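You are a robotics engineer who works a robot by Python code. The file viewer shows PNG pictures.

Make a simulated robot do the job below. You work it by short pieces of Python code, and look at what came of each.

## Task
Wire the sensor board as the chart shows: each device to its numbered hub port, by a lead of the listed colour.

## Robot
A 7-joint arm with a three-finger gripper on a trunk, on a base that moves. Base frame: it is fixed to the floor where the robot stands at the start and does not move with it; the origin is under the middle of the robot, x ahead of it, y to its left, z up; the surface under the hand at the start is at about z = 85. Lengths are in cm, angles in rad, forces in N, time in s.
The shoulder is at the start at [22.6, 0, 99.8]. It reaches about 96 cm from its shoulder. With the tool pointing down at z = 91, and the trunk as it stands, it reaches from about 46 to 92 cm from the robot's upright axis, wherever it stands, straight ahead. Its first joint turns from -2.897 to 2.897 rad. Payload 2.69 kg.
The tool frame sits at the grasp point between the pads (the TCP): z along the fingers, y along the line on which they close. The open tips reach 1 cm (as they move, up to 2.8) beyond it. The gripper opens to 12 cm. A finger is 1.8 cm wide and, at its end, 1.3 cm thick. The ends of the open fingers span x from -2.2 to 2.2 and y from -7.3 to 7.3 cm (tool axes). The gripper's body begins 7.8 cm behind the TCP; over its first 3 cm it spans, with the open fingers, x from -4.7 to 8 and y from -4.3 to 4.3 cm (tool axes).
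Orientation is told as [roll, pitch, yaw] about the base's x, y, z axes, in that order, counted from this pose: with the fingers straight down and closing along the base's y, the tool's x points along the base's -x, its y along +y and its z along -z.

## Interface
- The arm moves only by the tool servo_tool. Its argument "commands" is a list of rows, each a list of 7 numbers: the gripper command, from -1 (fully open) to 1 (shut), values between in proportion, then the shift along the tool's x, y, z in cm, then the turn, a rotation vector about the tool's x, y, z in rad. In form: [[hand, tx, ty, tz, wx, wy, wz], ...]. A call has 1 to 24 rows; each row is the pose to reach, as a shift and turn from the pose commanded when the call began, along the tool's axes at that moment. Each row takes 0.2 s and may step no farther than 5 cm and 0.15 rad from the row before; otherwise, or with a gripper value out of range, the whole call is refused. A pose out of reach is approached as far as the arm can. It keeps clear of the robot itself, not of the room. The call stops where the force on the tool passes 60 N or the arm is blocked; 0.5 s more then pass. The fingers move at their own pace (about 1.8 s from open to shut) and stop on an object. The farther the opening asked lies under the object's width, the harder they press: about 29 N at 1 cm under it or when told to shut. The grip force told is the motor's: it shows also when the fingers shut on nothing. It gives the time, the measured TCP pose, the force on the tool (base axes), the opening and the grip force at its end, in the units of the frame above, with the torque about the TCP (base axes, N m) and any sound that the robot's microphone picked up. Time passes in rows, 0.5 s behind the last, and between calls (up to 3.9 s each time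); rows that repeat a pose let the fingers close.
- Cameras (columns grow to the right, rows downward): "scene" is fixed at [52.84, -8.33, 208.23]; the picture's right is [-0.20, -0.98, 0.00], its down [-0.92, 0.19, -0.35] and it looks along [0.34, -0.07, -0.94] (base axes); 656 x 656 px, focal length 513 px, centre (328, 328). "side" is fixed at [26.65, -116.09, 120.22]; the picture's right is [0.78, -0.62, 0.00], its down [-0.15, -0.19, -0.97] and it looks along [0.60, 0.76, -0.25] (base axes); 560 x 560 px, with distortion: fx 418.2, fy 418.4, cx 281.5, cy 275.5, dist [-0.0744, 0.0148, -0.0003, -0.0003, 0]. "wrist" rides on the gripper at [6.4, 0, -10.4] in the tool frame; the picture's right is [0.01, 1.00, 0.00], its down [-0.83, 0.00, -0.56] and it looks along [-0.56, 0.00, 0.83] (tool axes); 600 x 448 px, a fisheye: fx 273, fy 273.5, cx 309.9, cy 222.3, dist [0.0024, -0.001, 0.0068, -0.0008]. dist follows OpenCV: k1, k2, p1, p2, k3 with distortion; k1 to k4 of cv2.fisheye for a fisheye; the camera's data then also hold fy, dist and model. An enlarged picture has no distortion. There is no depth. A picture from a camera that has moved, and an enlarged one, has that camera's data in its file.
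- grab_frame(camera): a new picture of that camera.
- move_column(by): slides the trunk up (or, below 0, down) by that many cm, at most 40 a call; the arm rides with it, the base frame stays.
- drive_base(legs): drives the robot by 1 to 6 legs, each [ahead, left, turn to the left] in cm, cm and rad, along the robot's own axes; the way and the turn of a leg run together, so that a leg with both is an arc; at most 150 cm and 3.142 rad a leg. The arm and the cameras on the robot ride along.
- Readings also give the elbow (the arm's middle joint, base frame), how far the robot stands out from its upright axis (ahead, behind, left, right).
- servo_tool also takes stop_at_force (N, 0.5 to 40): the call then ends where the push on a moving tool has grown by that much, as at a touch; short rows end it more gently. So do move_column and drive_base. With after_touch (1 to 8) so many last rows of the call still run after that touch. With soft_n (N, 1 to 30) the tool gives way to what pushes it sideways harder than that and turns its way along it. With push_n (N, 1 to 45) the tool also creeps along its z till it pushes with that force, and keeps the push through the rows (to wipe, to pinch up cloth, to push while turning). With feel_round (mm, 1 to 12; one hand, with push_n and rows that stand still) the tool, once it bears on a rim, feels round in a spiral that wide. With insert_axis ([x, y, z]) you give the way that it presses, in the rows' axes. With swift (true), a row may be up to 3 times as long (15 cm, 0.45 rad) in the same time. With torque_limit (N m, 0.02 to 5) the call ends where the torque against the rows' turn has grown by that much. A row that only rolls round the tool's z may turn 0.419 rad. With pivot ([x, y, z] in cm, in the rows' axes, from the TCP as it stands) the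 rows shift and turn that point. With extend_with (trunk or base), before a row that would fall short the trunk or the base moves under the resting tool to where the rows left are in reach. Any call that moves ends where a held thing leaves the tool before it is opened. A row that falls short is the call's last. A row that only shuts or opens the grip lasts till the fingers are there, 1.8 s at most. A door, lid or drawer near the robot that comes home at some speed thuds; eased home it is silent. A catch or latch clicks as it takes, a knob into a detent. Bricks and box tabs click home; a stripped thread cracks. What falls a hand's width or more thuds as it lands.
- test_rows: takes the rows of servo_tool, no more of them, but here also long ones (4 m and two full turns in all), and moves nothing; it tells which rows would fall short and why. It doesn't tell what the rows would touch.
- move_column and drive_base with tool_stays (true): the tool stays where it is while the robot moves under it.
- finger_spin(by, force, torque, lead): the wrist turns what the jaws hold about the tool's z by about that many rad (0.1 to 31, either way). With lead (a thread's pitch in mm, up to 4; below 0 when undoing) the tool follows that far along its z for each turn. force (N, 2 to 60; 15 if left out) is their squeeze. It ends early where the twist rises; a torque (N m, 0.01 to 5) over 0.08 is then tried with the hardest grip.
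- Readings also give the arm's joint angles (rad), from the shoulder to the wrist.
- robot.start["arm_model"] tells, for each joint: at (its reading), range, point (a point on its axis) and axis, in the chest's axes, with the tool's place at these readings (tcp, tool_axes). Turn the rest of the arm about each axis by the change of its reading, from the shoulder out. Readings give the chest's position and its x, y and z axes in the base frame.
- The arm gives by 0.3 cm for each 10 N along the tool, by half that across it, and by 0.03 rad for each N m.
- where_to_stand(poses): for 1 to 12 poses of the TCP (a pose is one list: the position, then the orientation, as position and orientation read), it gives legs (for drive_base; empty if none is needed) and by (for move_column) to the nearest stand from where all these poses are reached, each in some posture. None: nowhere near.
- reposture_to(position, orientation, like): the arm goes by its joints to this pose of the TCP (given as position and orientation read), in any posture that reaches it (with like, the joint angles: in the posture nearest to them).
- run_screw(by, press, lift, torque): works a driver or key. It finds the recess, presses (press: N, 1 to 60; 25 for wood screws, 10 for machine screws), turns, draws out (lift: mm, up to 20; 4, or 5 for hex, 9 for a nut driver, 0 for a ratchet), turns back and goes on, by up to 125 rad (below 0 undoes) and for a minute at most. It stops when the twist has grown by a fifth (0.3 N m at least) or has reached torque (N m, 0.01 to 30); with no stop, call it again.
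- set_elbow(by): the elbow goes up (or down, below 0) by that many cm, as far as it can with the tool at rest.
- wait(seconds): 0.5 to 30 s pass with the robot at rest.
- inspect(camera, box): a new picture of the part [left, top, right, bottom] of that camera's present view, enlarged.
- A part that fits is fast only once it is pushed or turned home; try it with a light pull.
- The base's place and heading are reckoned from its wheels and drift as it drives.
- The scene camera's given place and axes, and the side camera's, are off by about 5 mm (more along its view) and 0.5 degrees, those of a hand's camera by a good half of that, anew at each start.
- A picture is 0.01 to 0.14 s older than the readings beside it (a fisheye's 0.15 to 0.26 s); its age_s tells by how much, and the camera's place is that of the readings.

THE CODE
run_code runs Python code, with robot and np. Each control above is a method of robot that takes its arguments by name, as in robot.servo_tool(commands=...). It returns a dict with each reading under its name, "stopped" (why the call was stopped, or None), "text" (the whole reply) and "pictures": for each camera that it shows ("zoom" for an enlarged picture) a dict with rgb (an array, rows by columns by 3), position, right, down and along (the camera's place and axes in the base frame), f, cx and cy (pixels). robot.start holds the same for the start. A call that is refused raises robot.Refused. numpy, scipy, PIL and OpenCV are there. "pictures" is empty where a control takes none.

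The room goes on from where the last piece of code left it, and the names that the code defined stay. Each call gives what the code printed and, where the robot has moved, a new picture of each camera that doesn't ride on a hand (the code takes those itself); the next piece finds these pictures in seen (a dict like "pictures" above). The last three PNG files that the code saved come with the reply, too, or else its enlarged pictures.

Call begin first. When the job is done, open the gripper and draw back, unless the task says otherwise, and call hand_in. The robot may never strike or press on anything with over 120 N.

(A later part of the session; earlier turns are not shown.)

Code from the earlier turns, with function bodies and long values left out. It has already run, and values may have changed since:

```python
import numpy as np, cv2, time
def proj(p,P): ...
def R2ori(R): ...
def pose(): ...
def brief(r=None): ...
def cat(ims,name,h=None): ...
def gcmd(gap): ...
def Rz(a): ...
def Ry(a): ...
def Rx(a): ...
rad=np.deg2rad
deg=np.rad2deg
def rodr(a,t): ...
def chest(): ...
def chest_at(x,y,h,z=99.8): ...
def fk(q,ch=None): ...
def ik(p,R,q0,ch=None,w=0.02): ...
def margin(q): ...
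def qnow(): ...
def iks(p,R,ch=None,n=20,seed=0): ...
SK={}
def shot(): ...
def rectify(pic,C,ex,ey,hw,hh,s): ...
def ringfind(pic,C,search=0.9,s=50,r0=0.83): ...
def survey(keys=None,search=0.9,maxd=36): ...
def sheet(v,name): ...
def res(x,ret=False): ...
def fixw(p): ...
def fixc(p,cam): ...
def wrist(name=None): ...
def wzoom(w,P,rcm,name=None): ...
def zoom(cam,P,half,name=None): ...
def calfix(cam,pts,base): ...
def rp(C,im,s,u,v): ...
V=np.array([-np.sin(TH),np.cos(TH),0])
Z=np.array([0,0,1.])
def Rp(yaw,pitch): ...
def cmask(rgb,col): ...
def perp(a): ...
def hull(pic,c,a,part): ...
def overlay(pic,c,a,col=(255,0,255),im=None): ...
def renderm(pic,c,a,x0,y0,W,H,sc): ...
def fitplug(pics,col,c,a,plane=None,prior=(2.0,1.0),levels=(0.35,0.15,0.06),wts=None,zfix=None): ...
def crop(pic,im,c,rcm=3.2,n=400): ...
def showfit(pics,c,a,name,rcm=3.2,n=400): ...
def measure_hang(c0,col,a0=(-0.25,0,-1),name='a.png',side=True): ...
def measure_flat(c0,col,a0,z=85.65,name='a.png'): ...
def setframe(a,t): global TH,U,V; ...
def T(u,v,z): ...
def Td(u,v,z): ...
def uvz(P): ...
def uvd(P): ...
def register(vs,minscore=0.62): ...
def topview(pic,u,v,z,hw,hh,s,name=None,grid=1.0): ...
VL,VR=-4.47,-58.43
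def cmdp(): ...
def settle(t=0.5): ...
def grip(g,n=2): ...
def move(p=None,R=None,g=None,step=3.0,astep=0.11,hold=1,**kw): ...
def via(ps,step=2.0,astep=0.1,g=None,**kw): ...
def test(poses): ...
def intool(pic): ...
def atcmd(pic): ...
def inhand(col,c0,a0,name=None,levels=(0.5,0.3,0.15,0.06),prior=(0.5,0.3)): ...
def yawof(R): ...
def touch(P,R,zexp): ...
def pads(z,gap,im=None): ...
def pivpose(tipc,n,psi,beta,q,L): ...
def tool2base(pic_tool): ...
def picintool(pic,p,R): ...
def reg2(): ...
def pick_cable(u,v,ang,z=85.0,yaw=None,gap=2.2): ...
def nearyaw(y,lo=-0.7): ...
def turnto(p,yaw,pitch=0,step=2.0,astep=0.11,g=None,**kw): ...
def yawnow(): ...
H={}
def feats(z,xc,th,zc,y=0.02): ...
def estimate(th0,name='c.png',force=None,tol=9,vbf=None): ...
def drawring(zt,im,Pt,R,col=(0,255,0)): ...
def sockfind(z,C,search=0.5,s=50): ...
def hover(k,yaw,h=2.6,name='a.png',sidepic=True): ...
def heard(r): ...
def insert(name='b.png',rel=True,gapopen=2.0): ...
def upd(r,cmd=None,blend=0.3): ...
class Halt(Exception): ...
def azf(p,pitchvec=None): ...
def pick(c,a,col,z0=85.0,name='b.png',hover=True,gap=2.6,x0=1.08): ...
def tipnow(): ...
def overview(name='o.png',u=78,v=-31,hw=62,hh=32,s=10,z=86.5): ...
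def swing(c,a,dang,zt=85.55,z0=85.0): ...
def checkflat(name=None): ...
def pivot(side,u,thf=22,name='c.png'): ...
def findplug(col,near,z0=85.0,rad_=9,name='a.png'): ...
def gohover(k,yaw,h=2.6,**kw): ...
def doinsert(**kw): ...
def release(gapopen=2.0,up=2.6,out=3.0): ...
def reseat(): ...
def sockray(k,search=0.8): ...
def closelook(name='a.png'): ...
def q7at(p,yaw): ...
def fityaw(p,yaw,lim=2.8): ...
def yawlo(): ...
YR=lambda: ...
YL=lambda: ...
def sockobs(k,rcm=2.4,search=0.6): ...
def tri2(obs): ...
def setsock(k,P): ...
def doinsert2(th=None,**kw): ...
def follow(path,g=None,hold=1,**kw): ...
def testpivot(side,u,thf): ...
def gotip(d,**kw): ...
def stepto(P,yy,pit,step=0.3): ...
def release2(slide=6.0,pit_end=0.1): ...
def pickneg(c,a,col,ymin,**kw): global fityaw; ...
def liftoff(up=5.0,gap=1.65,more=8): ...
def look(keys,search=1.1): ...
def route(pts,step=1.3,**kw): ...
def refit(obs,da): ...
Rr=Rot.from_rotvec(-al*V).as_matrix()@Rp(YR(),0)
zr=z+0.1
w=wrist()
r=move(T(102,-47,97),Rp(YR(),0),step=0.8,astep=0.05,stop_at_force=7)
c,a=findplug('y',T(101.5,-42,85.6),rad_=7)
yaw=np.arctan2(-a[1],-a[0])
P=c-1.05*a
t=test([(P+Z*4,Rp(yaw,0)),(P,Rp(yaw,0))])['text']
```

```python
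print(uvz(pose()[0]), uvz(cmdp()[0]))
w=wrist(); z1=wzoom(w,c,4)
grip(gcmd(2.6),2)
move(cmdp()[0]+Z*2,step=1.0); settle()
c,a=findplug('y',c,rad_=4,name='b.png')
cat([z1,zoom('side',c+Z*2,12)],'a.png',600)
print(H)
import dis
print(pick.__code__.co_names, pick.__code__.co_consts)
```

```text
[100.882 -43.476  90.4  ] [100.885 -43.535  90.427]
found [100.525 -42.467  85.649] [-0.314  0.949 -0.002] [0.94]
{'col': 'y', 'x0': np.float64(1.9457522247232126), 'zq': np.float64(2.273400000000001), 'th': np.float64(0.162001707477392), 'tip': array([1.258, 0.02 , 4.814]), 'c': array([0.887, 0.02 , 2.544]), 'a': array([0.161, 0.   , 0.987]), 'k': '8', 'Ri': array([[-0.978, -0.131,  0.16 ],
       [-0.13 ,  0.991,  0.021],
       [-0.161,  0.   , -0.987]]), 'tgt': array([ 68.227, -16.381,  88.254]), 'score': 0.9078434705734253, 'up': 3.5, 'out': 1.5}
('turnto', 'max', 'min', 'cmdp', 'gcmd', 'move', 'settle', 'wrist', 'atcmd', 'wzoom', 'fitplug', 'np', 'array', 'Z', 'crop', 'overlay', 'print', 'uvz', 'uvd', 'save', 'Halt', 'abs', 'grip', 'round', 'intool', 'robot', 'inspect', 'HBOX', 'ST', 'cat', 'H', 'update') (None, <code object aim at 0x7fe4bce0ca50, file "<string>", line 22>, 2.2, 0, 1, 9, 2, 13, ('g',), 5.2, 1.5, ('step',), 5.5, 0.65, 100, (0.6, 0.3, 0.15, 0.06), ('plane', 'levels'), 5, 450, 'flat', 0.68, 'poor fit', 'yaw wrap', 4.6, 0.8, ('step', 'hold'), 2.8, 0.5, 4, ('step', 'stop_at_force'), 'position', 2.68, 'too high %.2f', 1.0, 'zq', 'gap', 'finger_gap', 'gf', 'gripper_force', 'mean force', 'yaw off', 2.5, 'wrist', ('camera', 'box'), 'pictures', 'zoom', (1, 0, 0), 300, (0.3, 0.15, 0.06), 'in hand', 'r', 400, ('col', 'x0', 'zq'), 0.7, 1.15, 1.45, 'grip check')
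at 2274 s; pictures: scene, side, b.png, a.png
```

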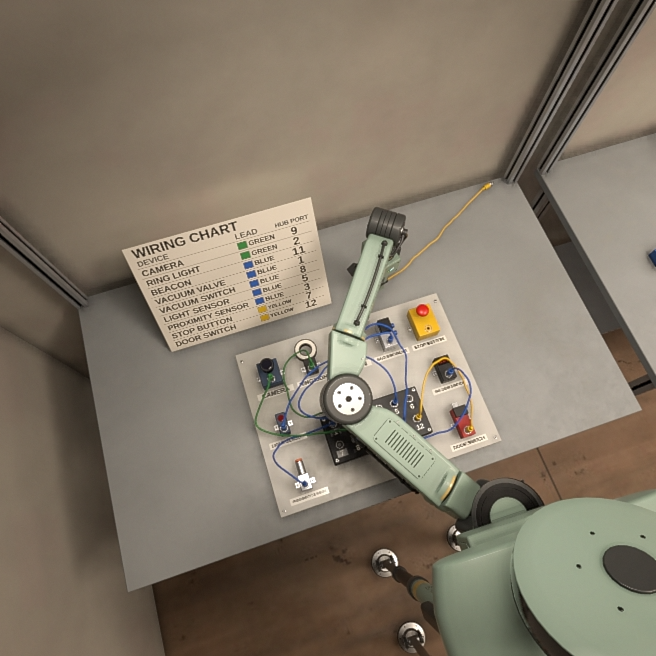

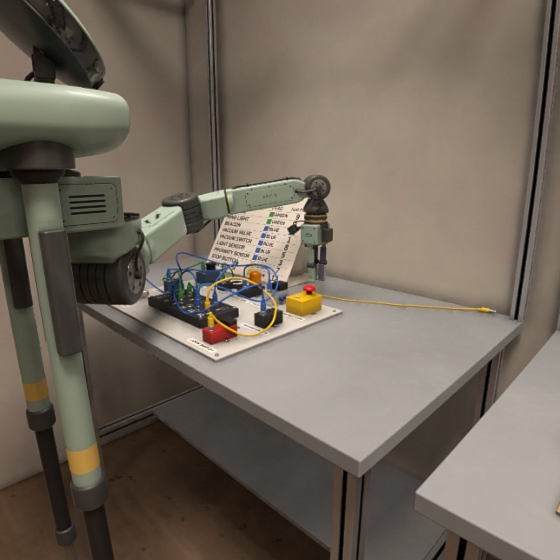

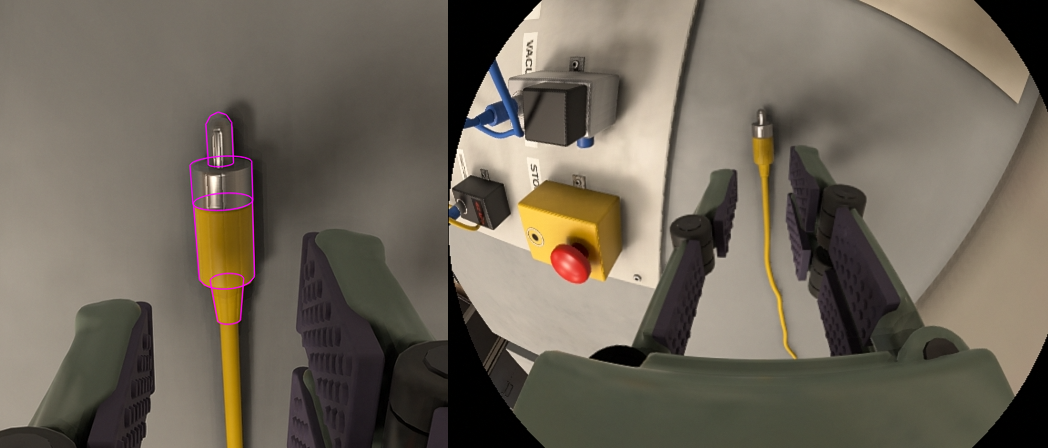

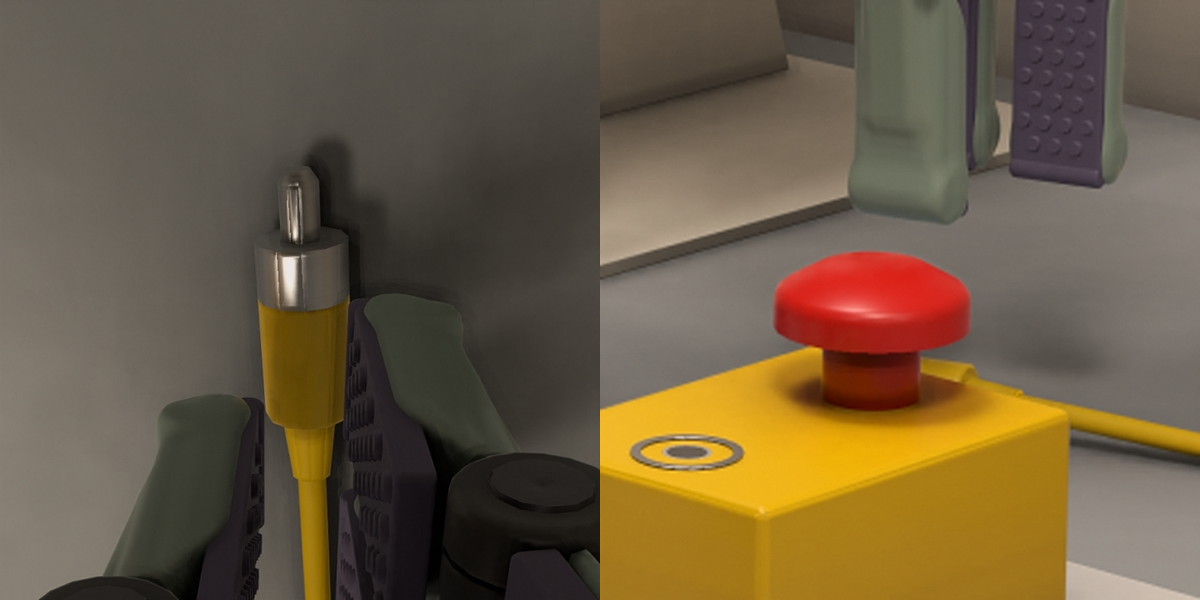

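```python
yaw=np.arctan2(-a[1],-a[0]); P=c-1.05*a; P[2]=0; R=Rp(yaw,0)
grip(gcmd(2.0),2)
move(P+Z*89.5,R,step=0.8,stop_at_force=6)
for z in [88.3,88.0,87.85,87.75,87.65,87.55,87.45]:
    r=move(P+Z*z,R,step=0.3,hold=3,stop_at_force=6)
    F=np.array(r.get('mean force',r['force']))
    print(z,uvz(pose()[0]).round(2),uvd(F).round(1),r['stopped'],r['finger_gap'])
    if F[2]>1.0 or r['stopped']: break
w=wrist(); cat([wzoom(w,c,4)],'a.png',600)
```

```text
88.3 [100.77 -43.44  88.28] [ 0.1  0.1 -0.5] None 2.04
88.0 [100.71 -43.51  87.93] [0.2 0.  0. ] None 2.04
87.85 [100.89 -43.48  87.92] [ 0.1 -0.2 -0. ] None 2.04
87.75 [100.89 -43.48  87.87] [ 0.2 -0.1  1.1] None 2.04
at 2282 s; pictures: scene, side, a.png
```

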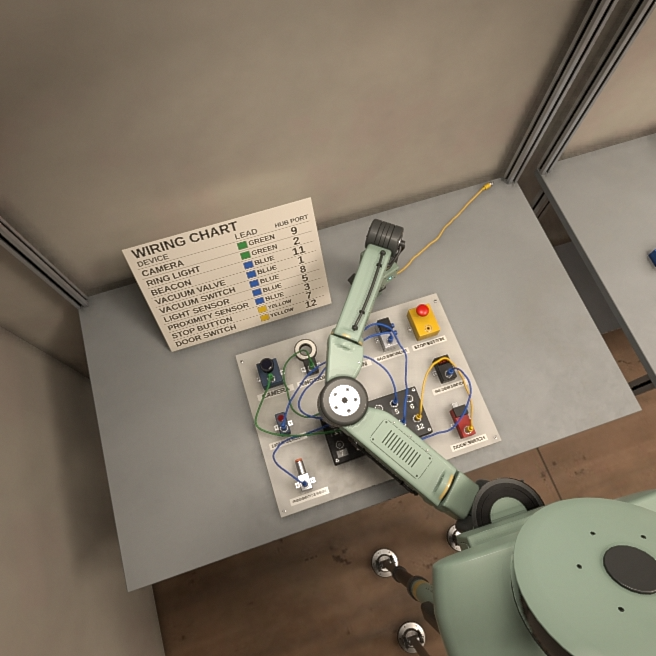

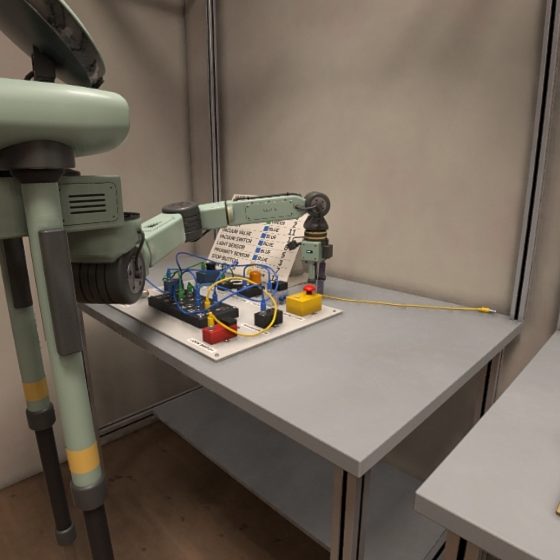

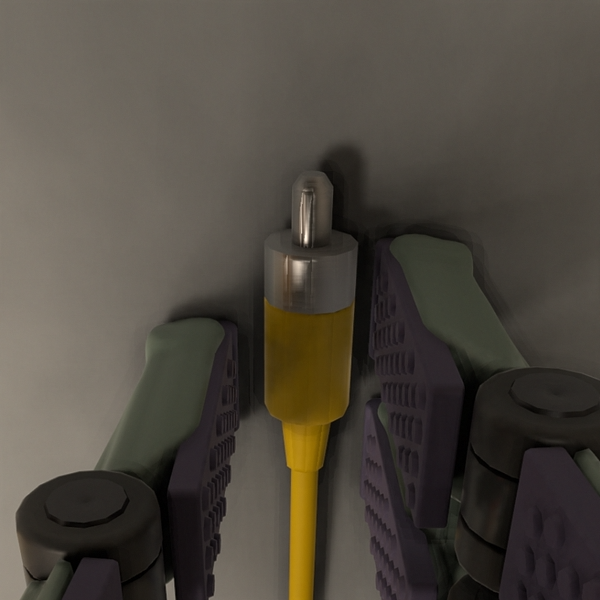

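```python
r=move(P+Z*87.85,R,step=0.3,hold=2)
r=grip(gcmd(1.0),3); brief(r)
r=grip(gcmd(0.6),3); brief(r)
zq=pose()[0][2]-85.65; print(zq)
H.update(col='y',x0=1.05,zq=87.87-85.65)
r=move(P+Z*90.4,R,step=0.4,hold=2); brief(r); settle()
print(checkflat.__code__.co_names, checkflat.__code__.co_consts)
print(checkflat('a.png'))
print(H['x0'],H['zq'])
```

```text
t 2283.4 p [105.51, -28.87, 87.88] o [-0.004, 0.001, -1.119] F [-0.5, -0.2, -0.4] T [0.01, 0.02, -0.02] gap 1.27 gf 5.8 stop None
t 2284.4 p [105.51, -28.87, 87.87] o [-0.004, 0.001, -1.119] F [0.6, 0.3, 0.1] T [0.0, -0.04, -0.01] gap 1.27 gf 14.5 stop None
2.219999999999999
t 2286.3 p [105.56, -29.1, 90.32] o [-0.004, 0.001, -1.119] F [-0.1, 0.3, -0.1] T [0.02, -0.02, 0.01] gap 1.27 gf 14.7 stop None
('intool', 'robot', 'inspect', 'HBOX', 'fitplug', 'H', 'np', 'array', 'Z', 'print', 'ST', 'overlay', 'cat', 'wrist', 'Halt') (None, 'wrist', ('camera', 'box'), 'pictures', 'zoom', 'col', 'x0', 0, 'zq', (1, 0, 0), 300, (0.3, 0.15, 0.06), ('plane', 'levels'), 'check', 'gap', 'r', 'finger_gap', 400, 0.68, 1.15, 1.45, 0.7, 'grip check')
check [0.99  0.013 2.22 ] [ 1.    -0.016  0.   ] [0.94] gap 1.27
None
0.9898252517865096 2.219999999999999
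at 2287 s; pictures: scene, side, a.png
```

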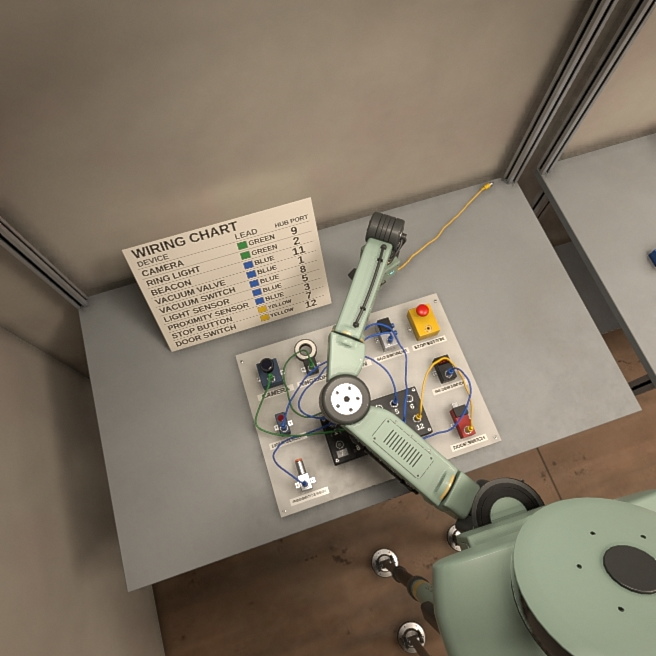

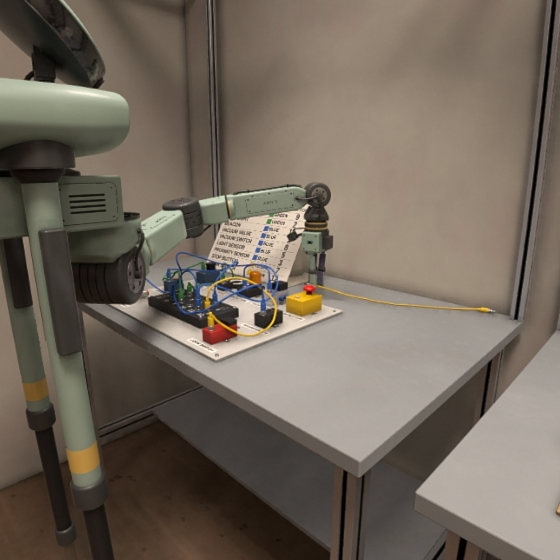

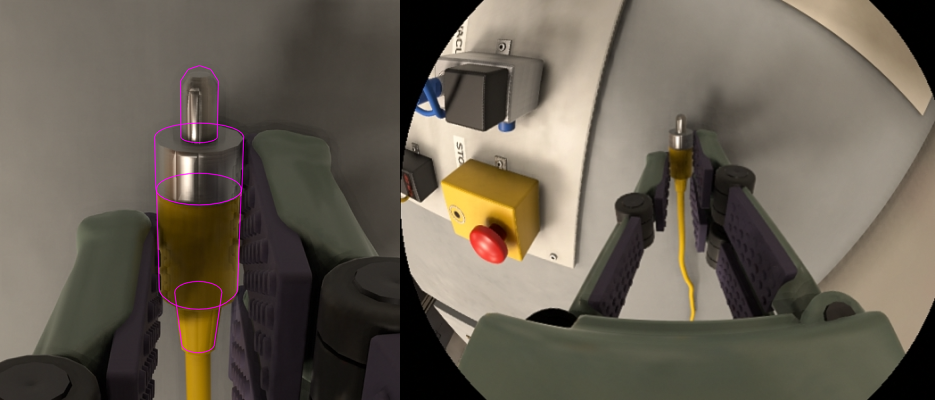

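```python
grip(1,2)
print(testpivot('R',79.8,17))
r=route([(T(99.5,-46,98),yawnow(),0),(T(96,-53,105),YR(),0),(T(88,-62,105),YR(),0),(T(80,-63,98),YR(),0)],step=1.0,stop_at_force=7)
brief(r); settle(); checkflat('a.png')
```

```text
every row is in reach
t 2306.2 p [87.66, -50.98, 97.99] o [-0.001, 0.003, -1.433] F [-0.4, 0.9, -0.7] T [-0.01, 0.01, 0.01] gap 1.33 gf 28.9 stop None
check [0.983 0.005 2.22 ] [ 0.999 -0.042  0.   ] [0.93] gap 1.33
at 2307 s; pictures: scene, side, a.png
```

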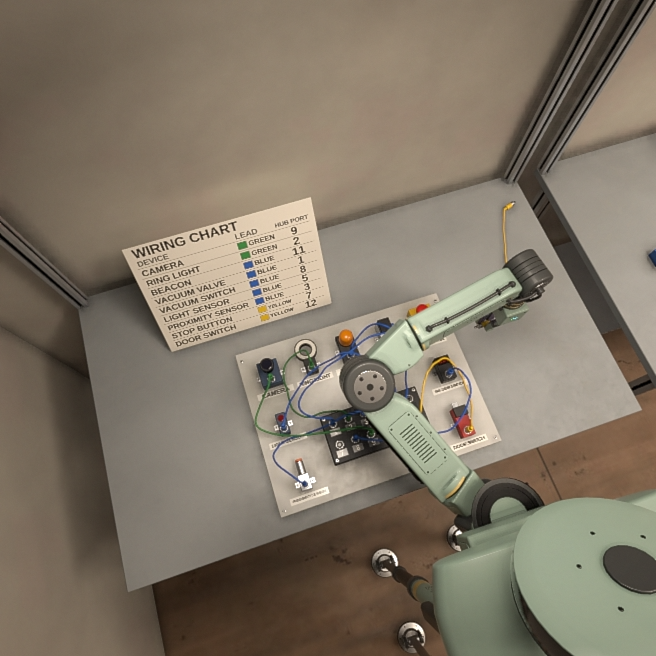

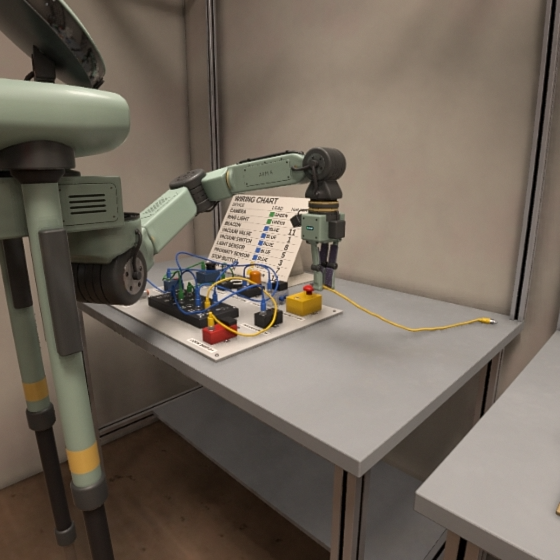

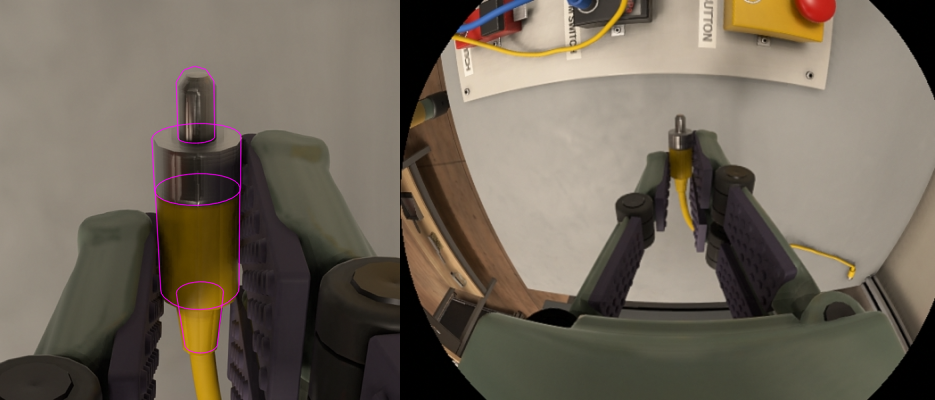

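```python
n=V; tipc=T(79.8,VR-0.27,85.36); q=np.array([0.85,0,H['zq']]); L=H['x0']+2.3-0.27-0.85
ps=np.linspace(65,0,5); bs=np.interp(ps,[0,30,65],[17,25,25])
for a_,b_ in zip(ps,bs):
    p,R=pivpose(tipc,n,rad(a_),rad(b_),q,L)
    print(round(a_),round(b_),'tcp',uvz(p).round(1),'z',uvd(R[:,2]).round(2),'cam',uvz(p+R@np.array([8,0,-9.5])).round(1),'body',uvz(p+R@np.array([4.3,0,-7.8])).round(1))
w=wrist()
cat([wzoom(w,T(77,-55,90),12),zoom('side',T(76,-56,92),25),zoom('scene',T(76,-58,90),25)],'a.png',600)
```

```text
65 25 tcp [ 79.8 -60.5  88.6] z [ 0.   -0.42 -0.91] cam [ 79.8 -49.2  93.9] body [ 79.8 -53.3  93.9]
49 25 tcp [ 79.8 -60.2  89.2] z [ 0.   -0.42 -0.91] cam [ 79.8 -48.9  94.4] body [ 79.8 -53.   94.4]
32 25 tcp [ 79.8 -59.7  89.6] z [ 0.   -0.42 -0.91] cam [ 79.8 -48.4  94.8] body [ 79.8 -52.5  94.8]
16 21 tcp [ 79.8 -59.3  89.8] z [ 0.   -0.36 -0.93] cam [ 79.8 -48.4  95.8] body [ 79.8 -52.4  95.5]
0 17 tcp [ 79.8 -58.9  89.9] z [ 0.   -0.29 -0.96] cam [ 79.8 -48.4  96.6] body [ 79.8 -52.5  96.1]
Traceback (most recent call last):
  File "code217", line 8, in <module>
    cat([wzoom(w,T(77,-55,90),12),zoom('side',T(76,-56,92),25),zoom('scene',T(76,-58,90),25)],'a.png',600)
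    ~~~^^^^^^^^^^^^^^^^^^^^^^^^^^^^^^^^^^^^^^^^^^^^^^^^^^^^^^^^^^^^^^^^^^^^^^^^^^^^^^^^^^^^^^^^^^^^^^^^^^^
AttributeError: 'NoneType' object has no attribute 'shape'
at 2307 s; pictures: 2463_zoom.png, 2464_zoom.png
```

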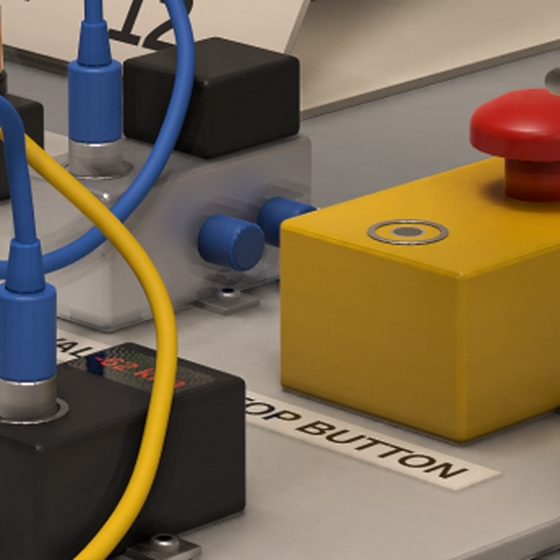

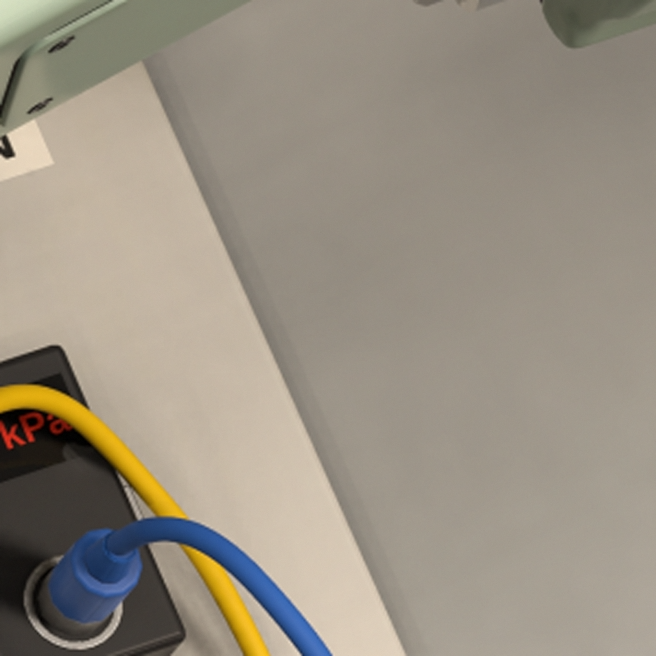

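```python
zs=robot.inspect(camera='side',box=[200,255,330,355])['pictures']['zoom']
zc=robot.inspect(camera='scene',box=[390,300,500,410])['pictures']['zoom']
ims=[]
p,R=pivpose(tipc,n,rad(65),rad(25),q,L)
for z_ in (zs,zc):
    im=z_['rgb'].copy()
    for x0_,x1_,y_,za,zb in [(-4.7,4.3,4.3,-7.8,-13),(4.3,8,2.5,-8.5,-12)]:
        cs=[p+R@np.array([x,y,zz]) for x in (x0_,x1_) for y in (-y_,y_) for zz in (za,zb)]
        for i in range(8):
            for j in range(i+1,8):
                if bin(i^j).count('1')==1:
                    A=proj(z_,cs[i]);B=proj(z_,cs[j]); cv2.line(im,(int(A[0]),int(A[1])),(int(B[0]),int(B[1])),(255,0,255),1)
    ims.append(im)
cat(ims,'a.png',650)
```

```text
at 2307 s; pictures: a.png
```

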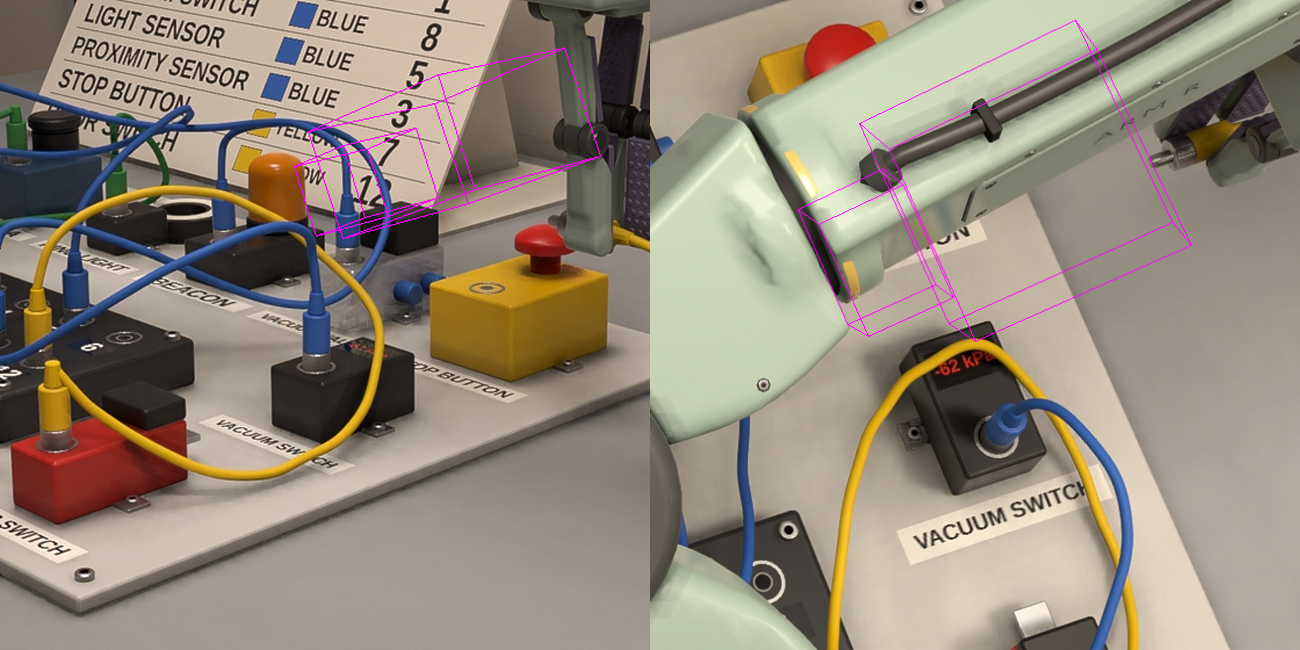

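```python
out=pivot('R',79.8,thf=17); print(out); brief(); print(H)
```

```text
check [0.98  0.007 2.22 ] [ 0.999 -0.036  0.   ] [0.93] gap 1.33
pivot F [-0.8, -4.3, 1.0] [-0.4, -2.7, 0.2]
gap 1.26 16.8
boundary 258.5 cone base 391.5 theta meas 14.5 used 14.5 c [0.82  0.02  2.345] tip [1.396 0.02  4.572]
{'position': array([  6.276,  -0.229, -10.143]), 'right': array([0.01 , 1.   , 0.005]), 'down': array([-0.832,  0.011, -0.554]), 'along': array([-0.554,  0.001,  0.832]), 'f': 1265.7, 'cx': 273.6, 'cy': 562.7, 'age_s': 0.236, 'rgb': array([[[131, 124, 111],
        [129, 123, 110],
        [129, 122, 110],
        ...,
        [ 98,  92,  83],
        [ 98,  91,  83],
        [ 94,  88,  80]],

       [[131, 124, 112],
        [130, 123, 111],
        [129, 122, 111],
        ...,
        [ 98,  91,  82],
        [ 96,  90,  81],
        [ 96,  91,  82]],

       [[132, 125, 113],
        [130, 123, 112],
        [130, 123, 112],
        ...,
        [ 97,  90,  81],
        [ 95,  89,  81],
        [ 94,  88,  80]],

       ...,

       [[ 11,   7,   6],
        [ 26,  24,  20],
        [ 43,  41,  36],
        ...,
        [ 33,  26,  30],
        [ 33,  27,  30],
        [ 31,  25,  29]],

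       [[  4,   2,   1],
        [  6,   5,   2],
        [ 18,  16,  13],
        ...,
        [ 33,  26,  30],
        [ 33,  26,  30],
        [ 31,  25,  28]],

       [[  5,   4,   4],
        [  5,   4,   3],
        [  3,   2,   0],
        ...,
        [ 33,  26,  29],
        [ 32,  25,  28],
        [ 32,  27,  29]]], shape=(600, 600, 3), dtype=uint8)}
t 2321.5 p [86.68, -47.61, 93.95] o [0.001, -0.298, -1.432] F [0.0, 0.0, -0.7] T [0.02, -0.02, 0.03] gap 1.26 gf 16.8 stop None
{'col': 'y', 'x0': np.float64(0.9795350289230347), 'zq': 2.219999999999999, 'th': np.float64(0.25315522069001606), 'tip': array([1.396, 0.02 , 4.572]), 'c': array([0.82 , 0.02 , 2.345]), 'a': array([0.25 , 0.   , 0.968]), 'k': '8', 'Ri': array([[-0.978, -0.131,  0.16 ],
       [-0.13 ,  0.991,  0.021],
       [-0.161,  0.   , -0.987]]), 'tgt': array([ 68.227, -16.381,  88.254]), 'score': 0.9078434705734253, 'up': 3.5, 'out': 1.5}
at 2322 s; pictures: scene, side, b2.png, c.png
```

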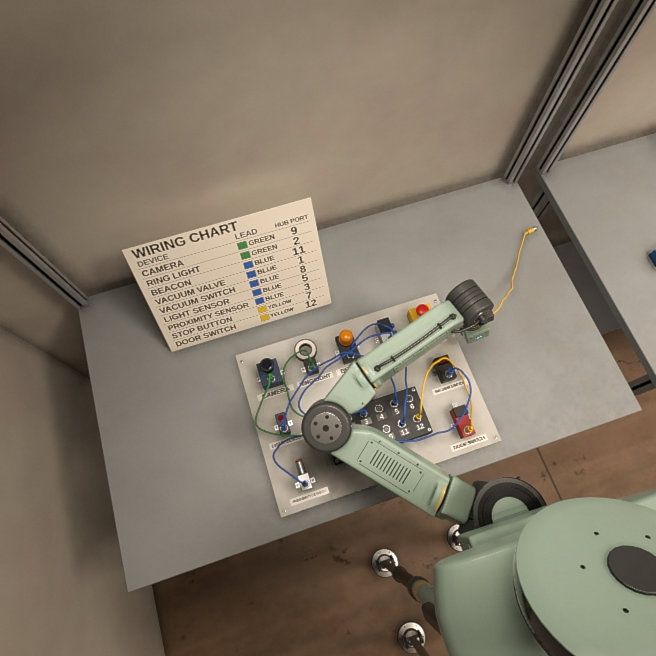

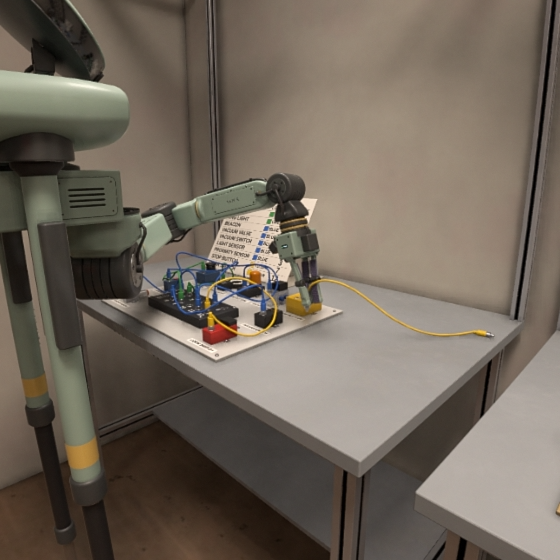

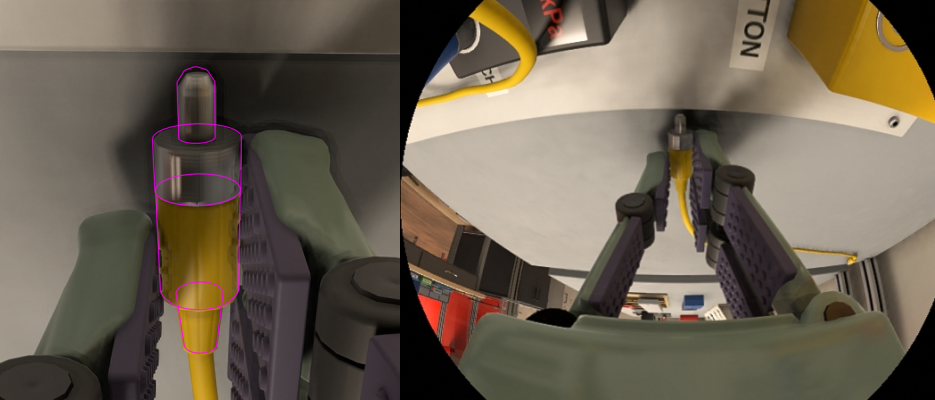

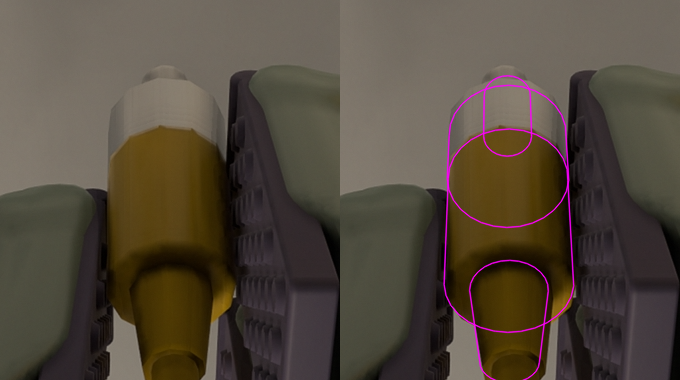

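```python
grip(1,2)
th=H['th']; YS=-3.45; Ri=Rp(YS,-th); xh=Rz(YS)@np.array([-1.,0,0])
S=SK['stop']; print(uvz(S))
print(test([(S+Z*6-Ri@H['tip'],Ri),(S-Z*2-Ri@H['tip'],Ri)])['text'])
r=route([(T(80,-60,101),yawnow(),-0.15),(T(81,-59,103),-2.5,-0.15),(T(81,-56,103),YS,-th),(S+Z*5.5-xh*2.0-Ri@H['tip'],YS,-th)],step=0.8,stop_at_force=7)
brief(r); settle(); print(qnow())
estimate(deg(th),tol=5)
z_,P=sockobs('stop')
im=z_['rgb'].copy(); q_=proj(z_,P); cv2.circle(im,(int(q_[0]),int(q_[1])),3,(255,0,255),-1)
cat([im,wrist()['rgb']],'a.png',600)
```

```text
[ 84.919 -51.486  90.014]
every row is in reach
t 2333.5 p [88.79, -38.06, 100.38] o [0.001, -0.257, 2.831] F [-1.1, -1.5, -0.3] T [-0.01, -0.01, 0.0] gap 1.26 gf 29.0 stop None
[-0.787  1.92   1.339  1.749 -2.115 -1.932  2.489]
boundary 256.5 cone base 393.5 theta meas 16.3 used 16.3 c [0.841 0.02  2.344] tip [1.486 0.02  4.552]
stop off [ 0.108 -0.095  0.   ] score 0.81
at 2335 s; pictures: scene, side, c.png, a.png
```

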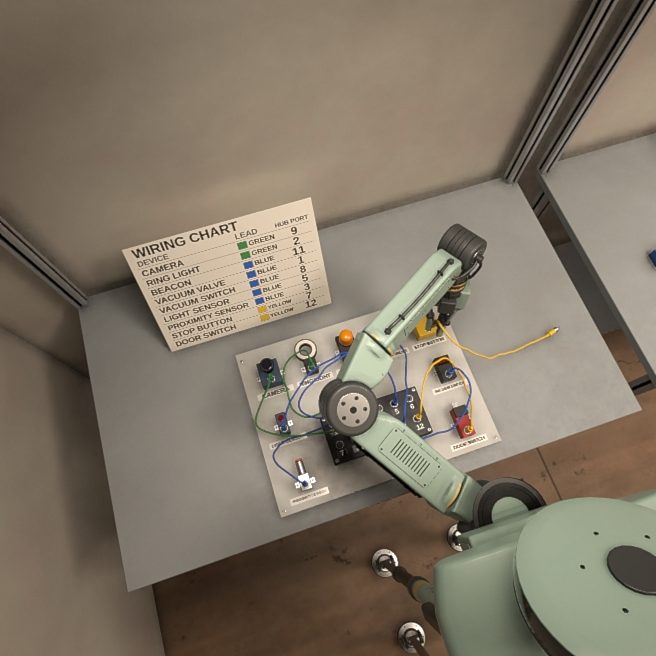

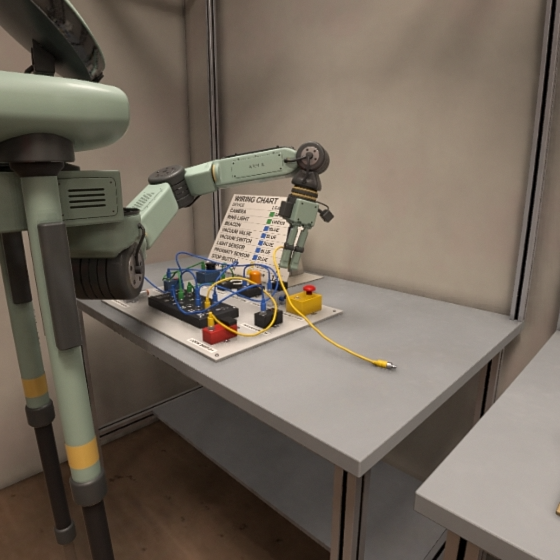

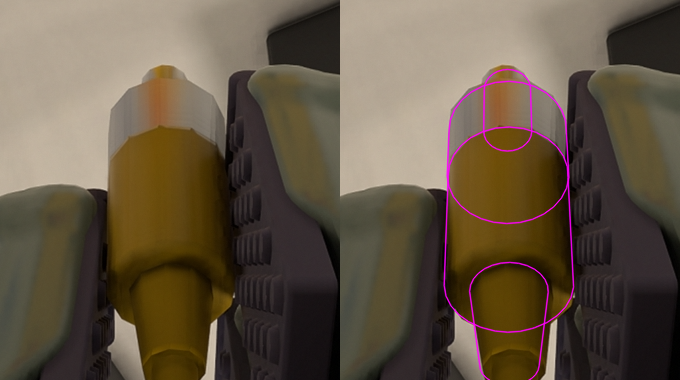

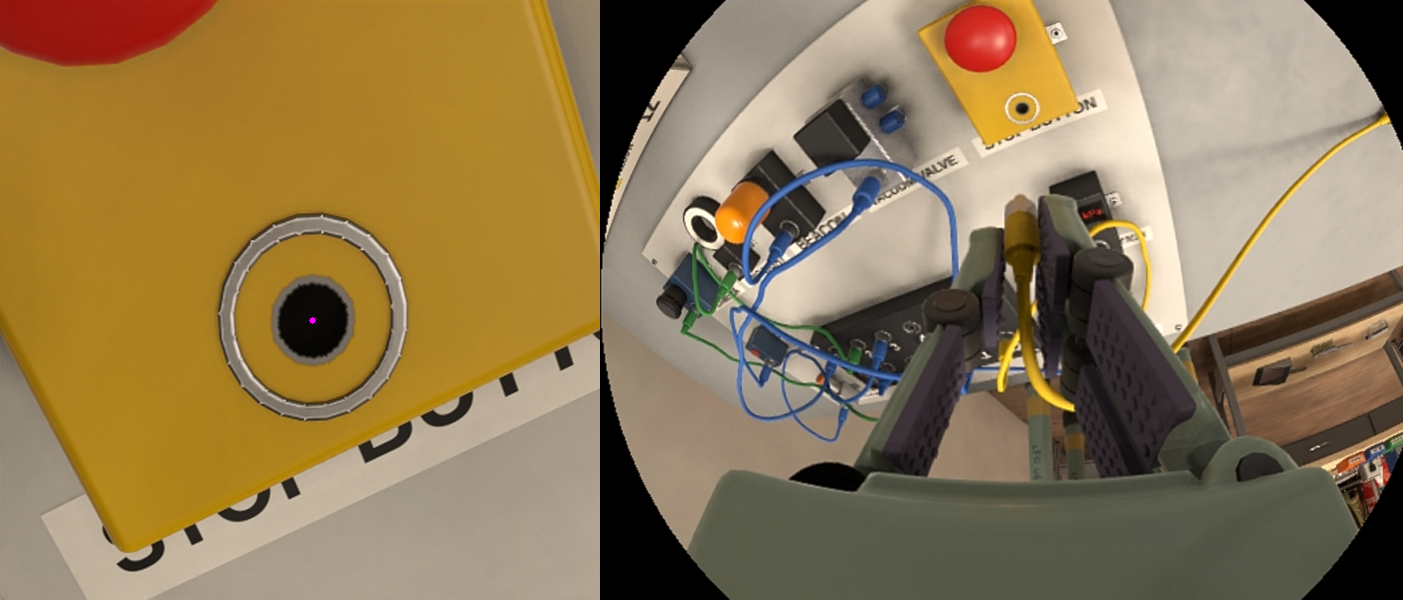

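```python
th=H['th']; Ri=Rp(YS,-th); tip=H['tip']
r=move(P+Z*3.0-xh*0.8-Ri@tip,Ri,step=0.4,stop_at_force=7,hold=2); brief(r); settle()
z_,P2=sockobs('stop')
tgt=P2-xh*0.08
gotip(1.6,step=0.25)
H.update(k='stop',tgt=tgt,Ri=Ri)
zs=robot.inspect(camera='side',box=[275,255,335,315])['pictures']['zoom']
im=z_['rgb'].copy(); q_=proj(z_,P2); cv2.circle(im,(int(q_[0]),int(q_[1])),3,(255,0,255),-1)
cat([im,zs,wrist()['rgb']],'a.png',560)
```

```text
t 2337.1 p [89.87, -38.78, 97.83] o [-0.001, -0.285, 2.829] F [0.1, 0.0, -0.8] T [0.01, 0.01, 0.02] gap 1.26 gf 29.4 stop None
stop off [0.144 0.021 0.   ] score 0.76
  d 1.6 tip 1.54 F [ 0.4  0.1 -0.4] [] None
at 2340 s; pictures: scene, side, a.png
```

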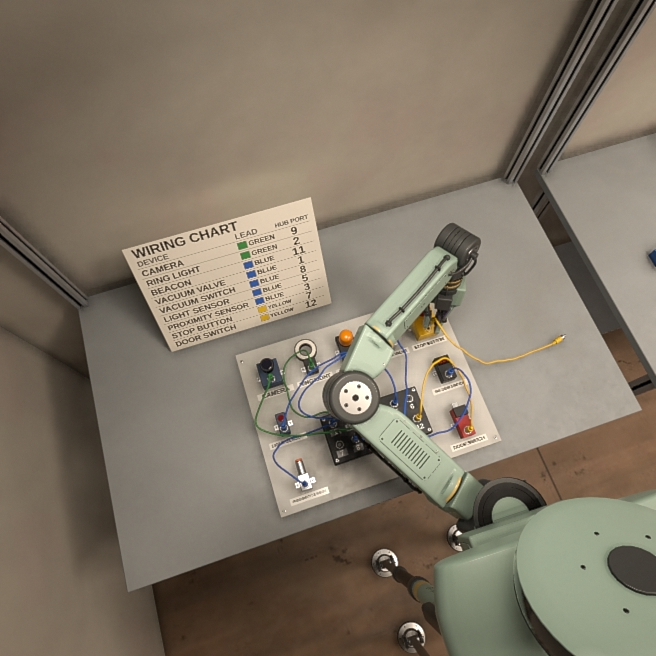

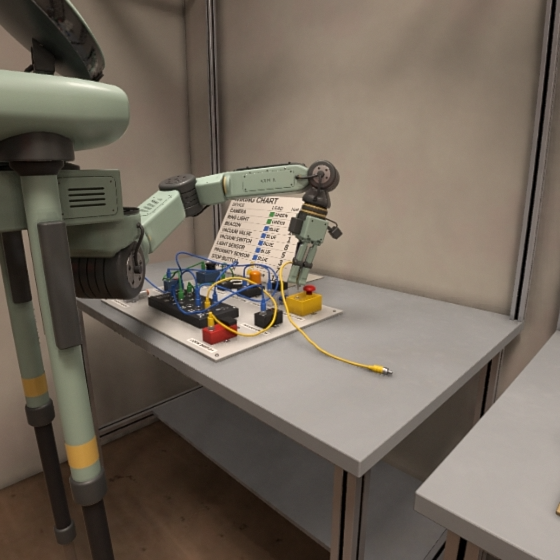

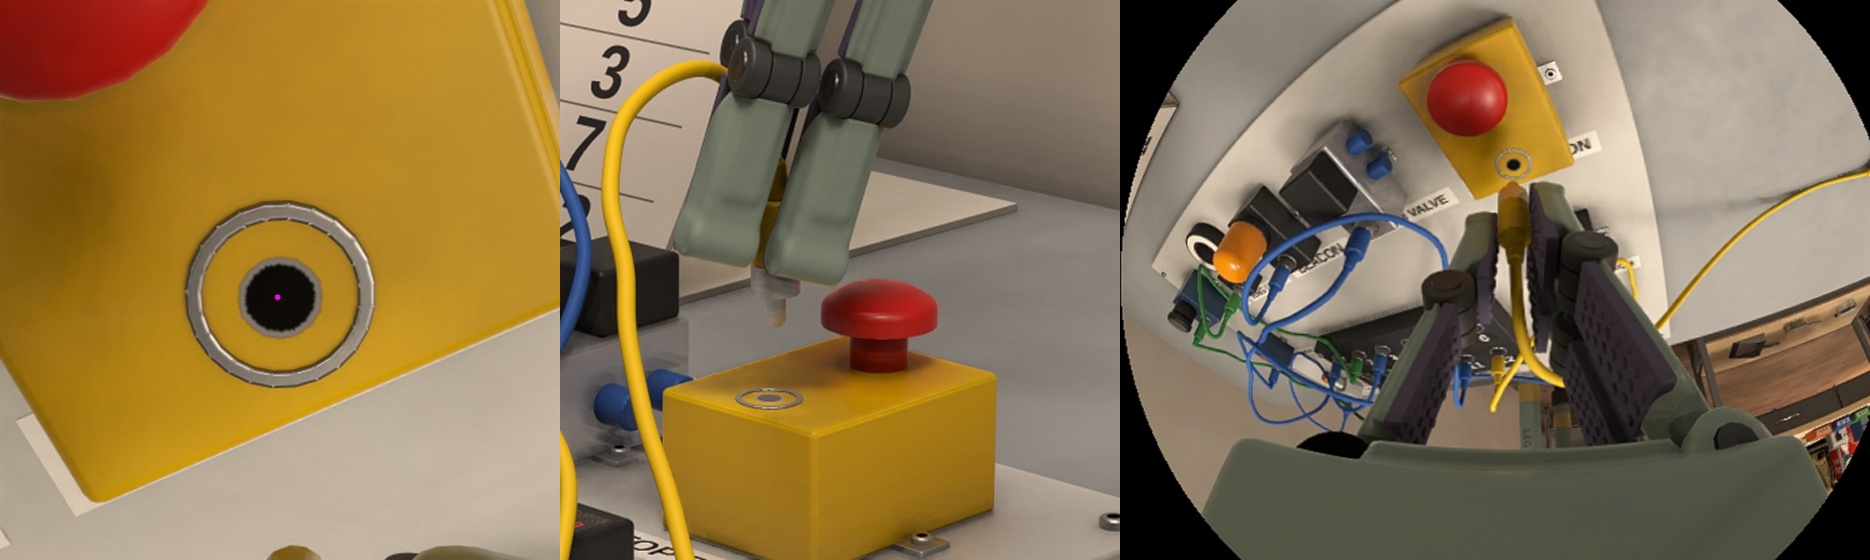

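```python
tgt=tgt-xh*0.08
gotip(0.6); H.update(tgt=tgt)
closelook('a.png')
```

```text
d 0.6 tip 0.63 F [ 0.  -0.   0.2] [] None
at 2342 s; pictures: scene, side, a.png
```

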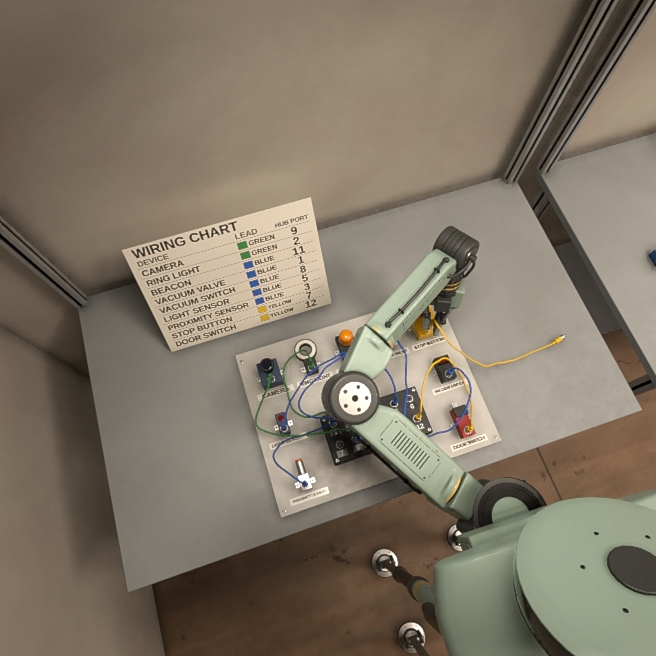

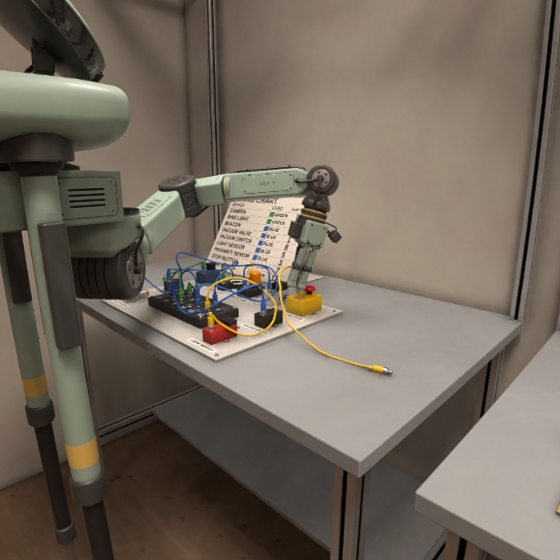

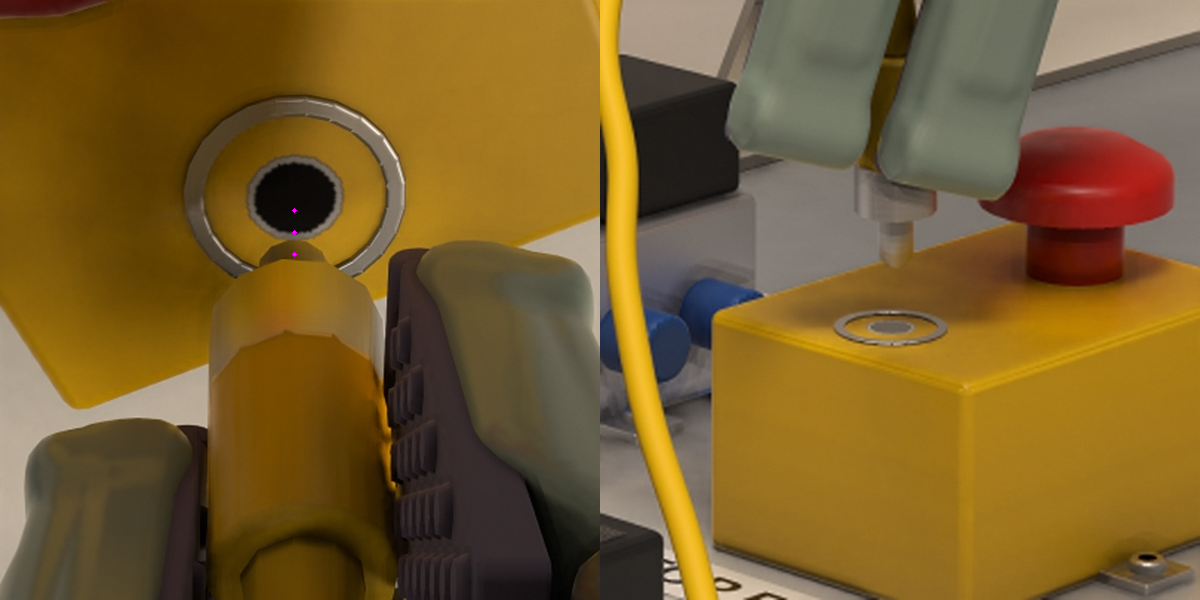

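```python
H['tgt']=tgt-xh*0.05
ok=doinsert2(rel=False)
brief()
zs=robot.inspect(camera='side',box=[280,270,325,315])['pictures']['zoom']
cat([zs,wrist()['rgb']],'a.png',600)
```

```text
boundary 203.5 cone base 336.5 theta meas 14.9 used 14.9 c [1.402 0.02  2.345] tip [1.993 0.02  4.568]
  d 0.35 tip 0.36 F [-0.1 -0.4 -0.6] []
  d -0.45 tip -0.38 F [ 0.2  0.2 -0.5] []
  d -1.0 tip -0.66 F [ 0.4  1.4 10.1] []
  d -1.55 tip -0.67 F [-0.2  1.8 23.8] []
  d -0.52 tip -0.63 F [0.1 0.1 0.4] []
  d -0.42 tip -0.53 F [ 0.4  0.1 -0.1] []
  d -0.32 tip -0.35 F [-0.3  0.3 -0.5] []
  d -0.22 tip -0.25 F [ 0.3 -0.1 -0.4] []
  d -0.12 tip -0.2 F [-0.5 -0.  -0.3] []
NO SNAP pull -0.3 depth -0.67 lateral fix [0. 0.]
  d -0.35 tip -0.5 F [-0.3  0.4 -0.2] []
FAILED {'2': 'g', 'ring': 'g', '1': 'b', 'valve': 'b', '3': 'b', 'prox': 'b', '12': 'y', 'door': 'y', '5': 'b', 'light': 'b', 'cam': 'g', '9': 'g', '11': 'b', 'beacon': 'b', 'vsw': 'b', '8': 'b'}
t 2353.4 p [89.85, -38.63, 94.46] o [-0.002, -0.263, 2.838] F [0.7, 0.2, 0.0] T [0.01, -0.03, 0.06] gap 1.26 gf 28.8 stop None
at 2353 s; pictures: scene, side, b.png, a.png
```

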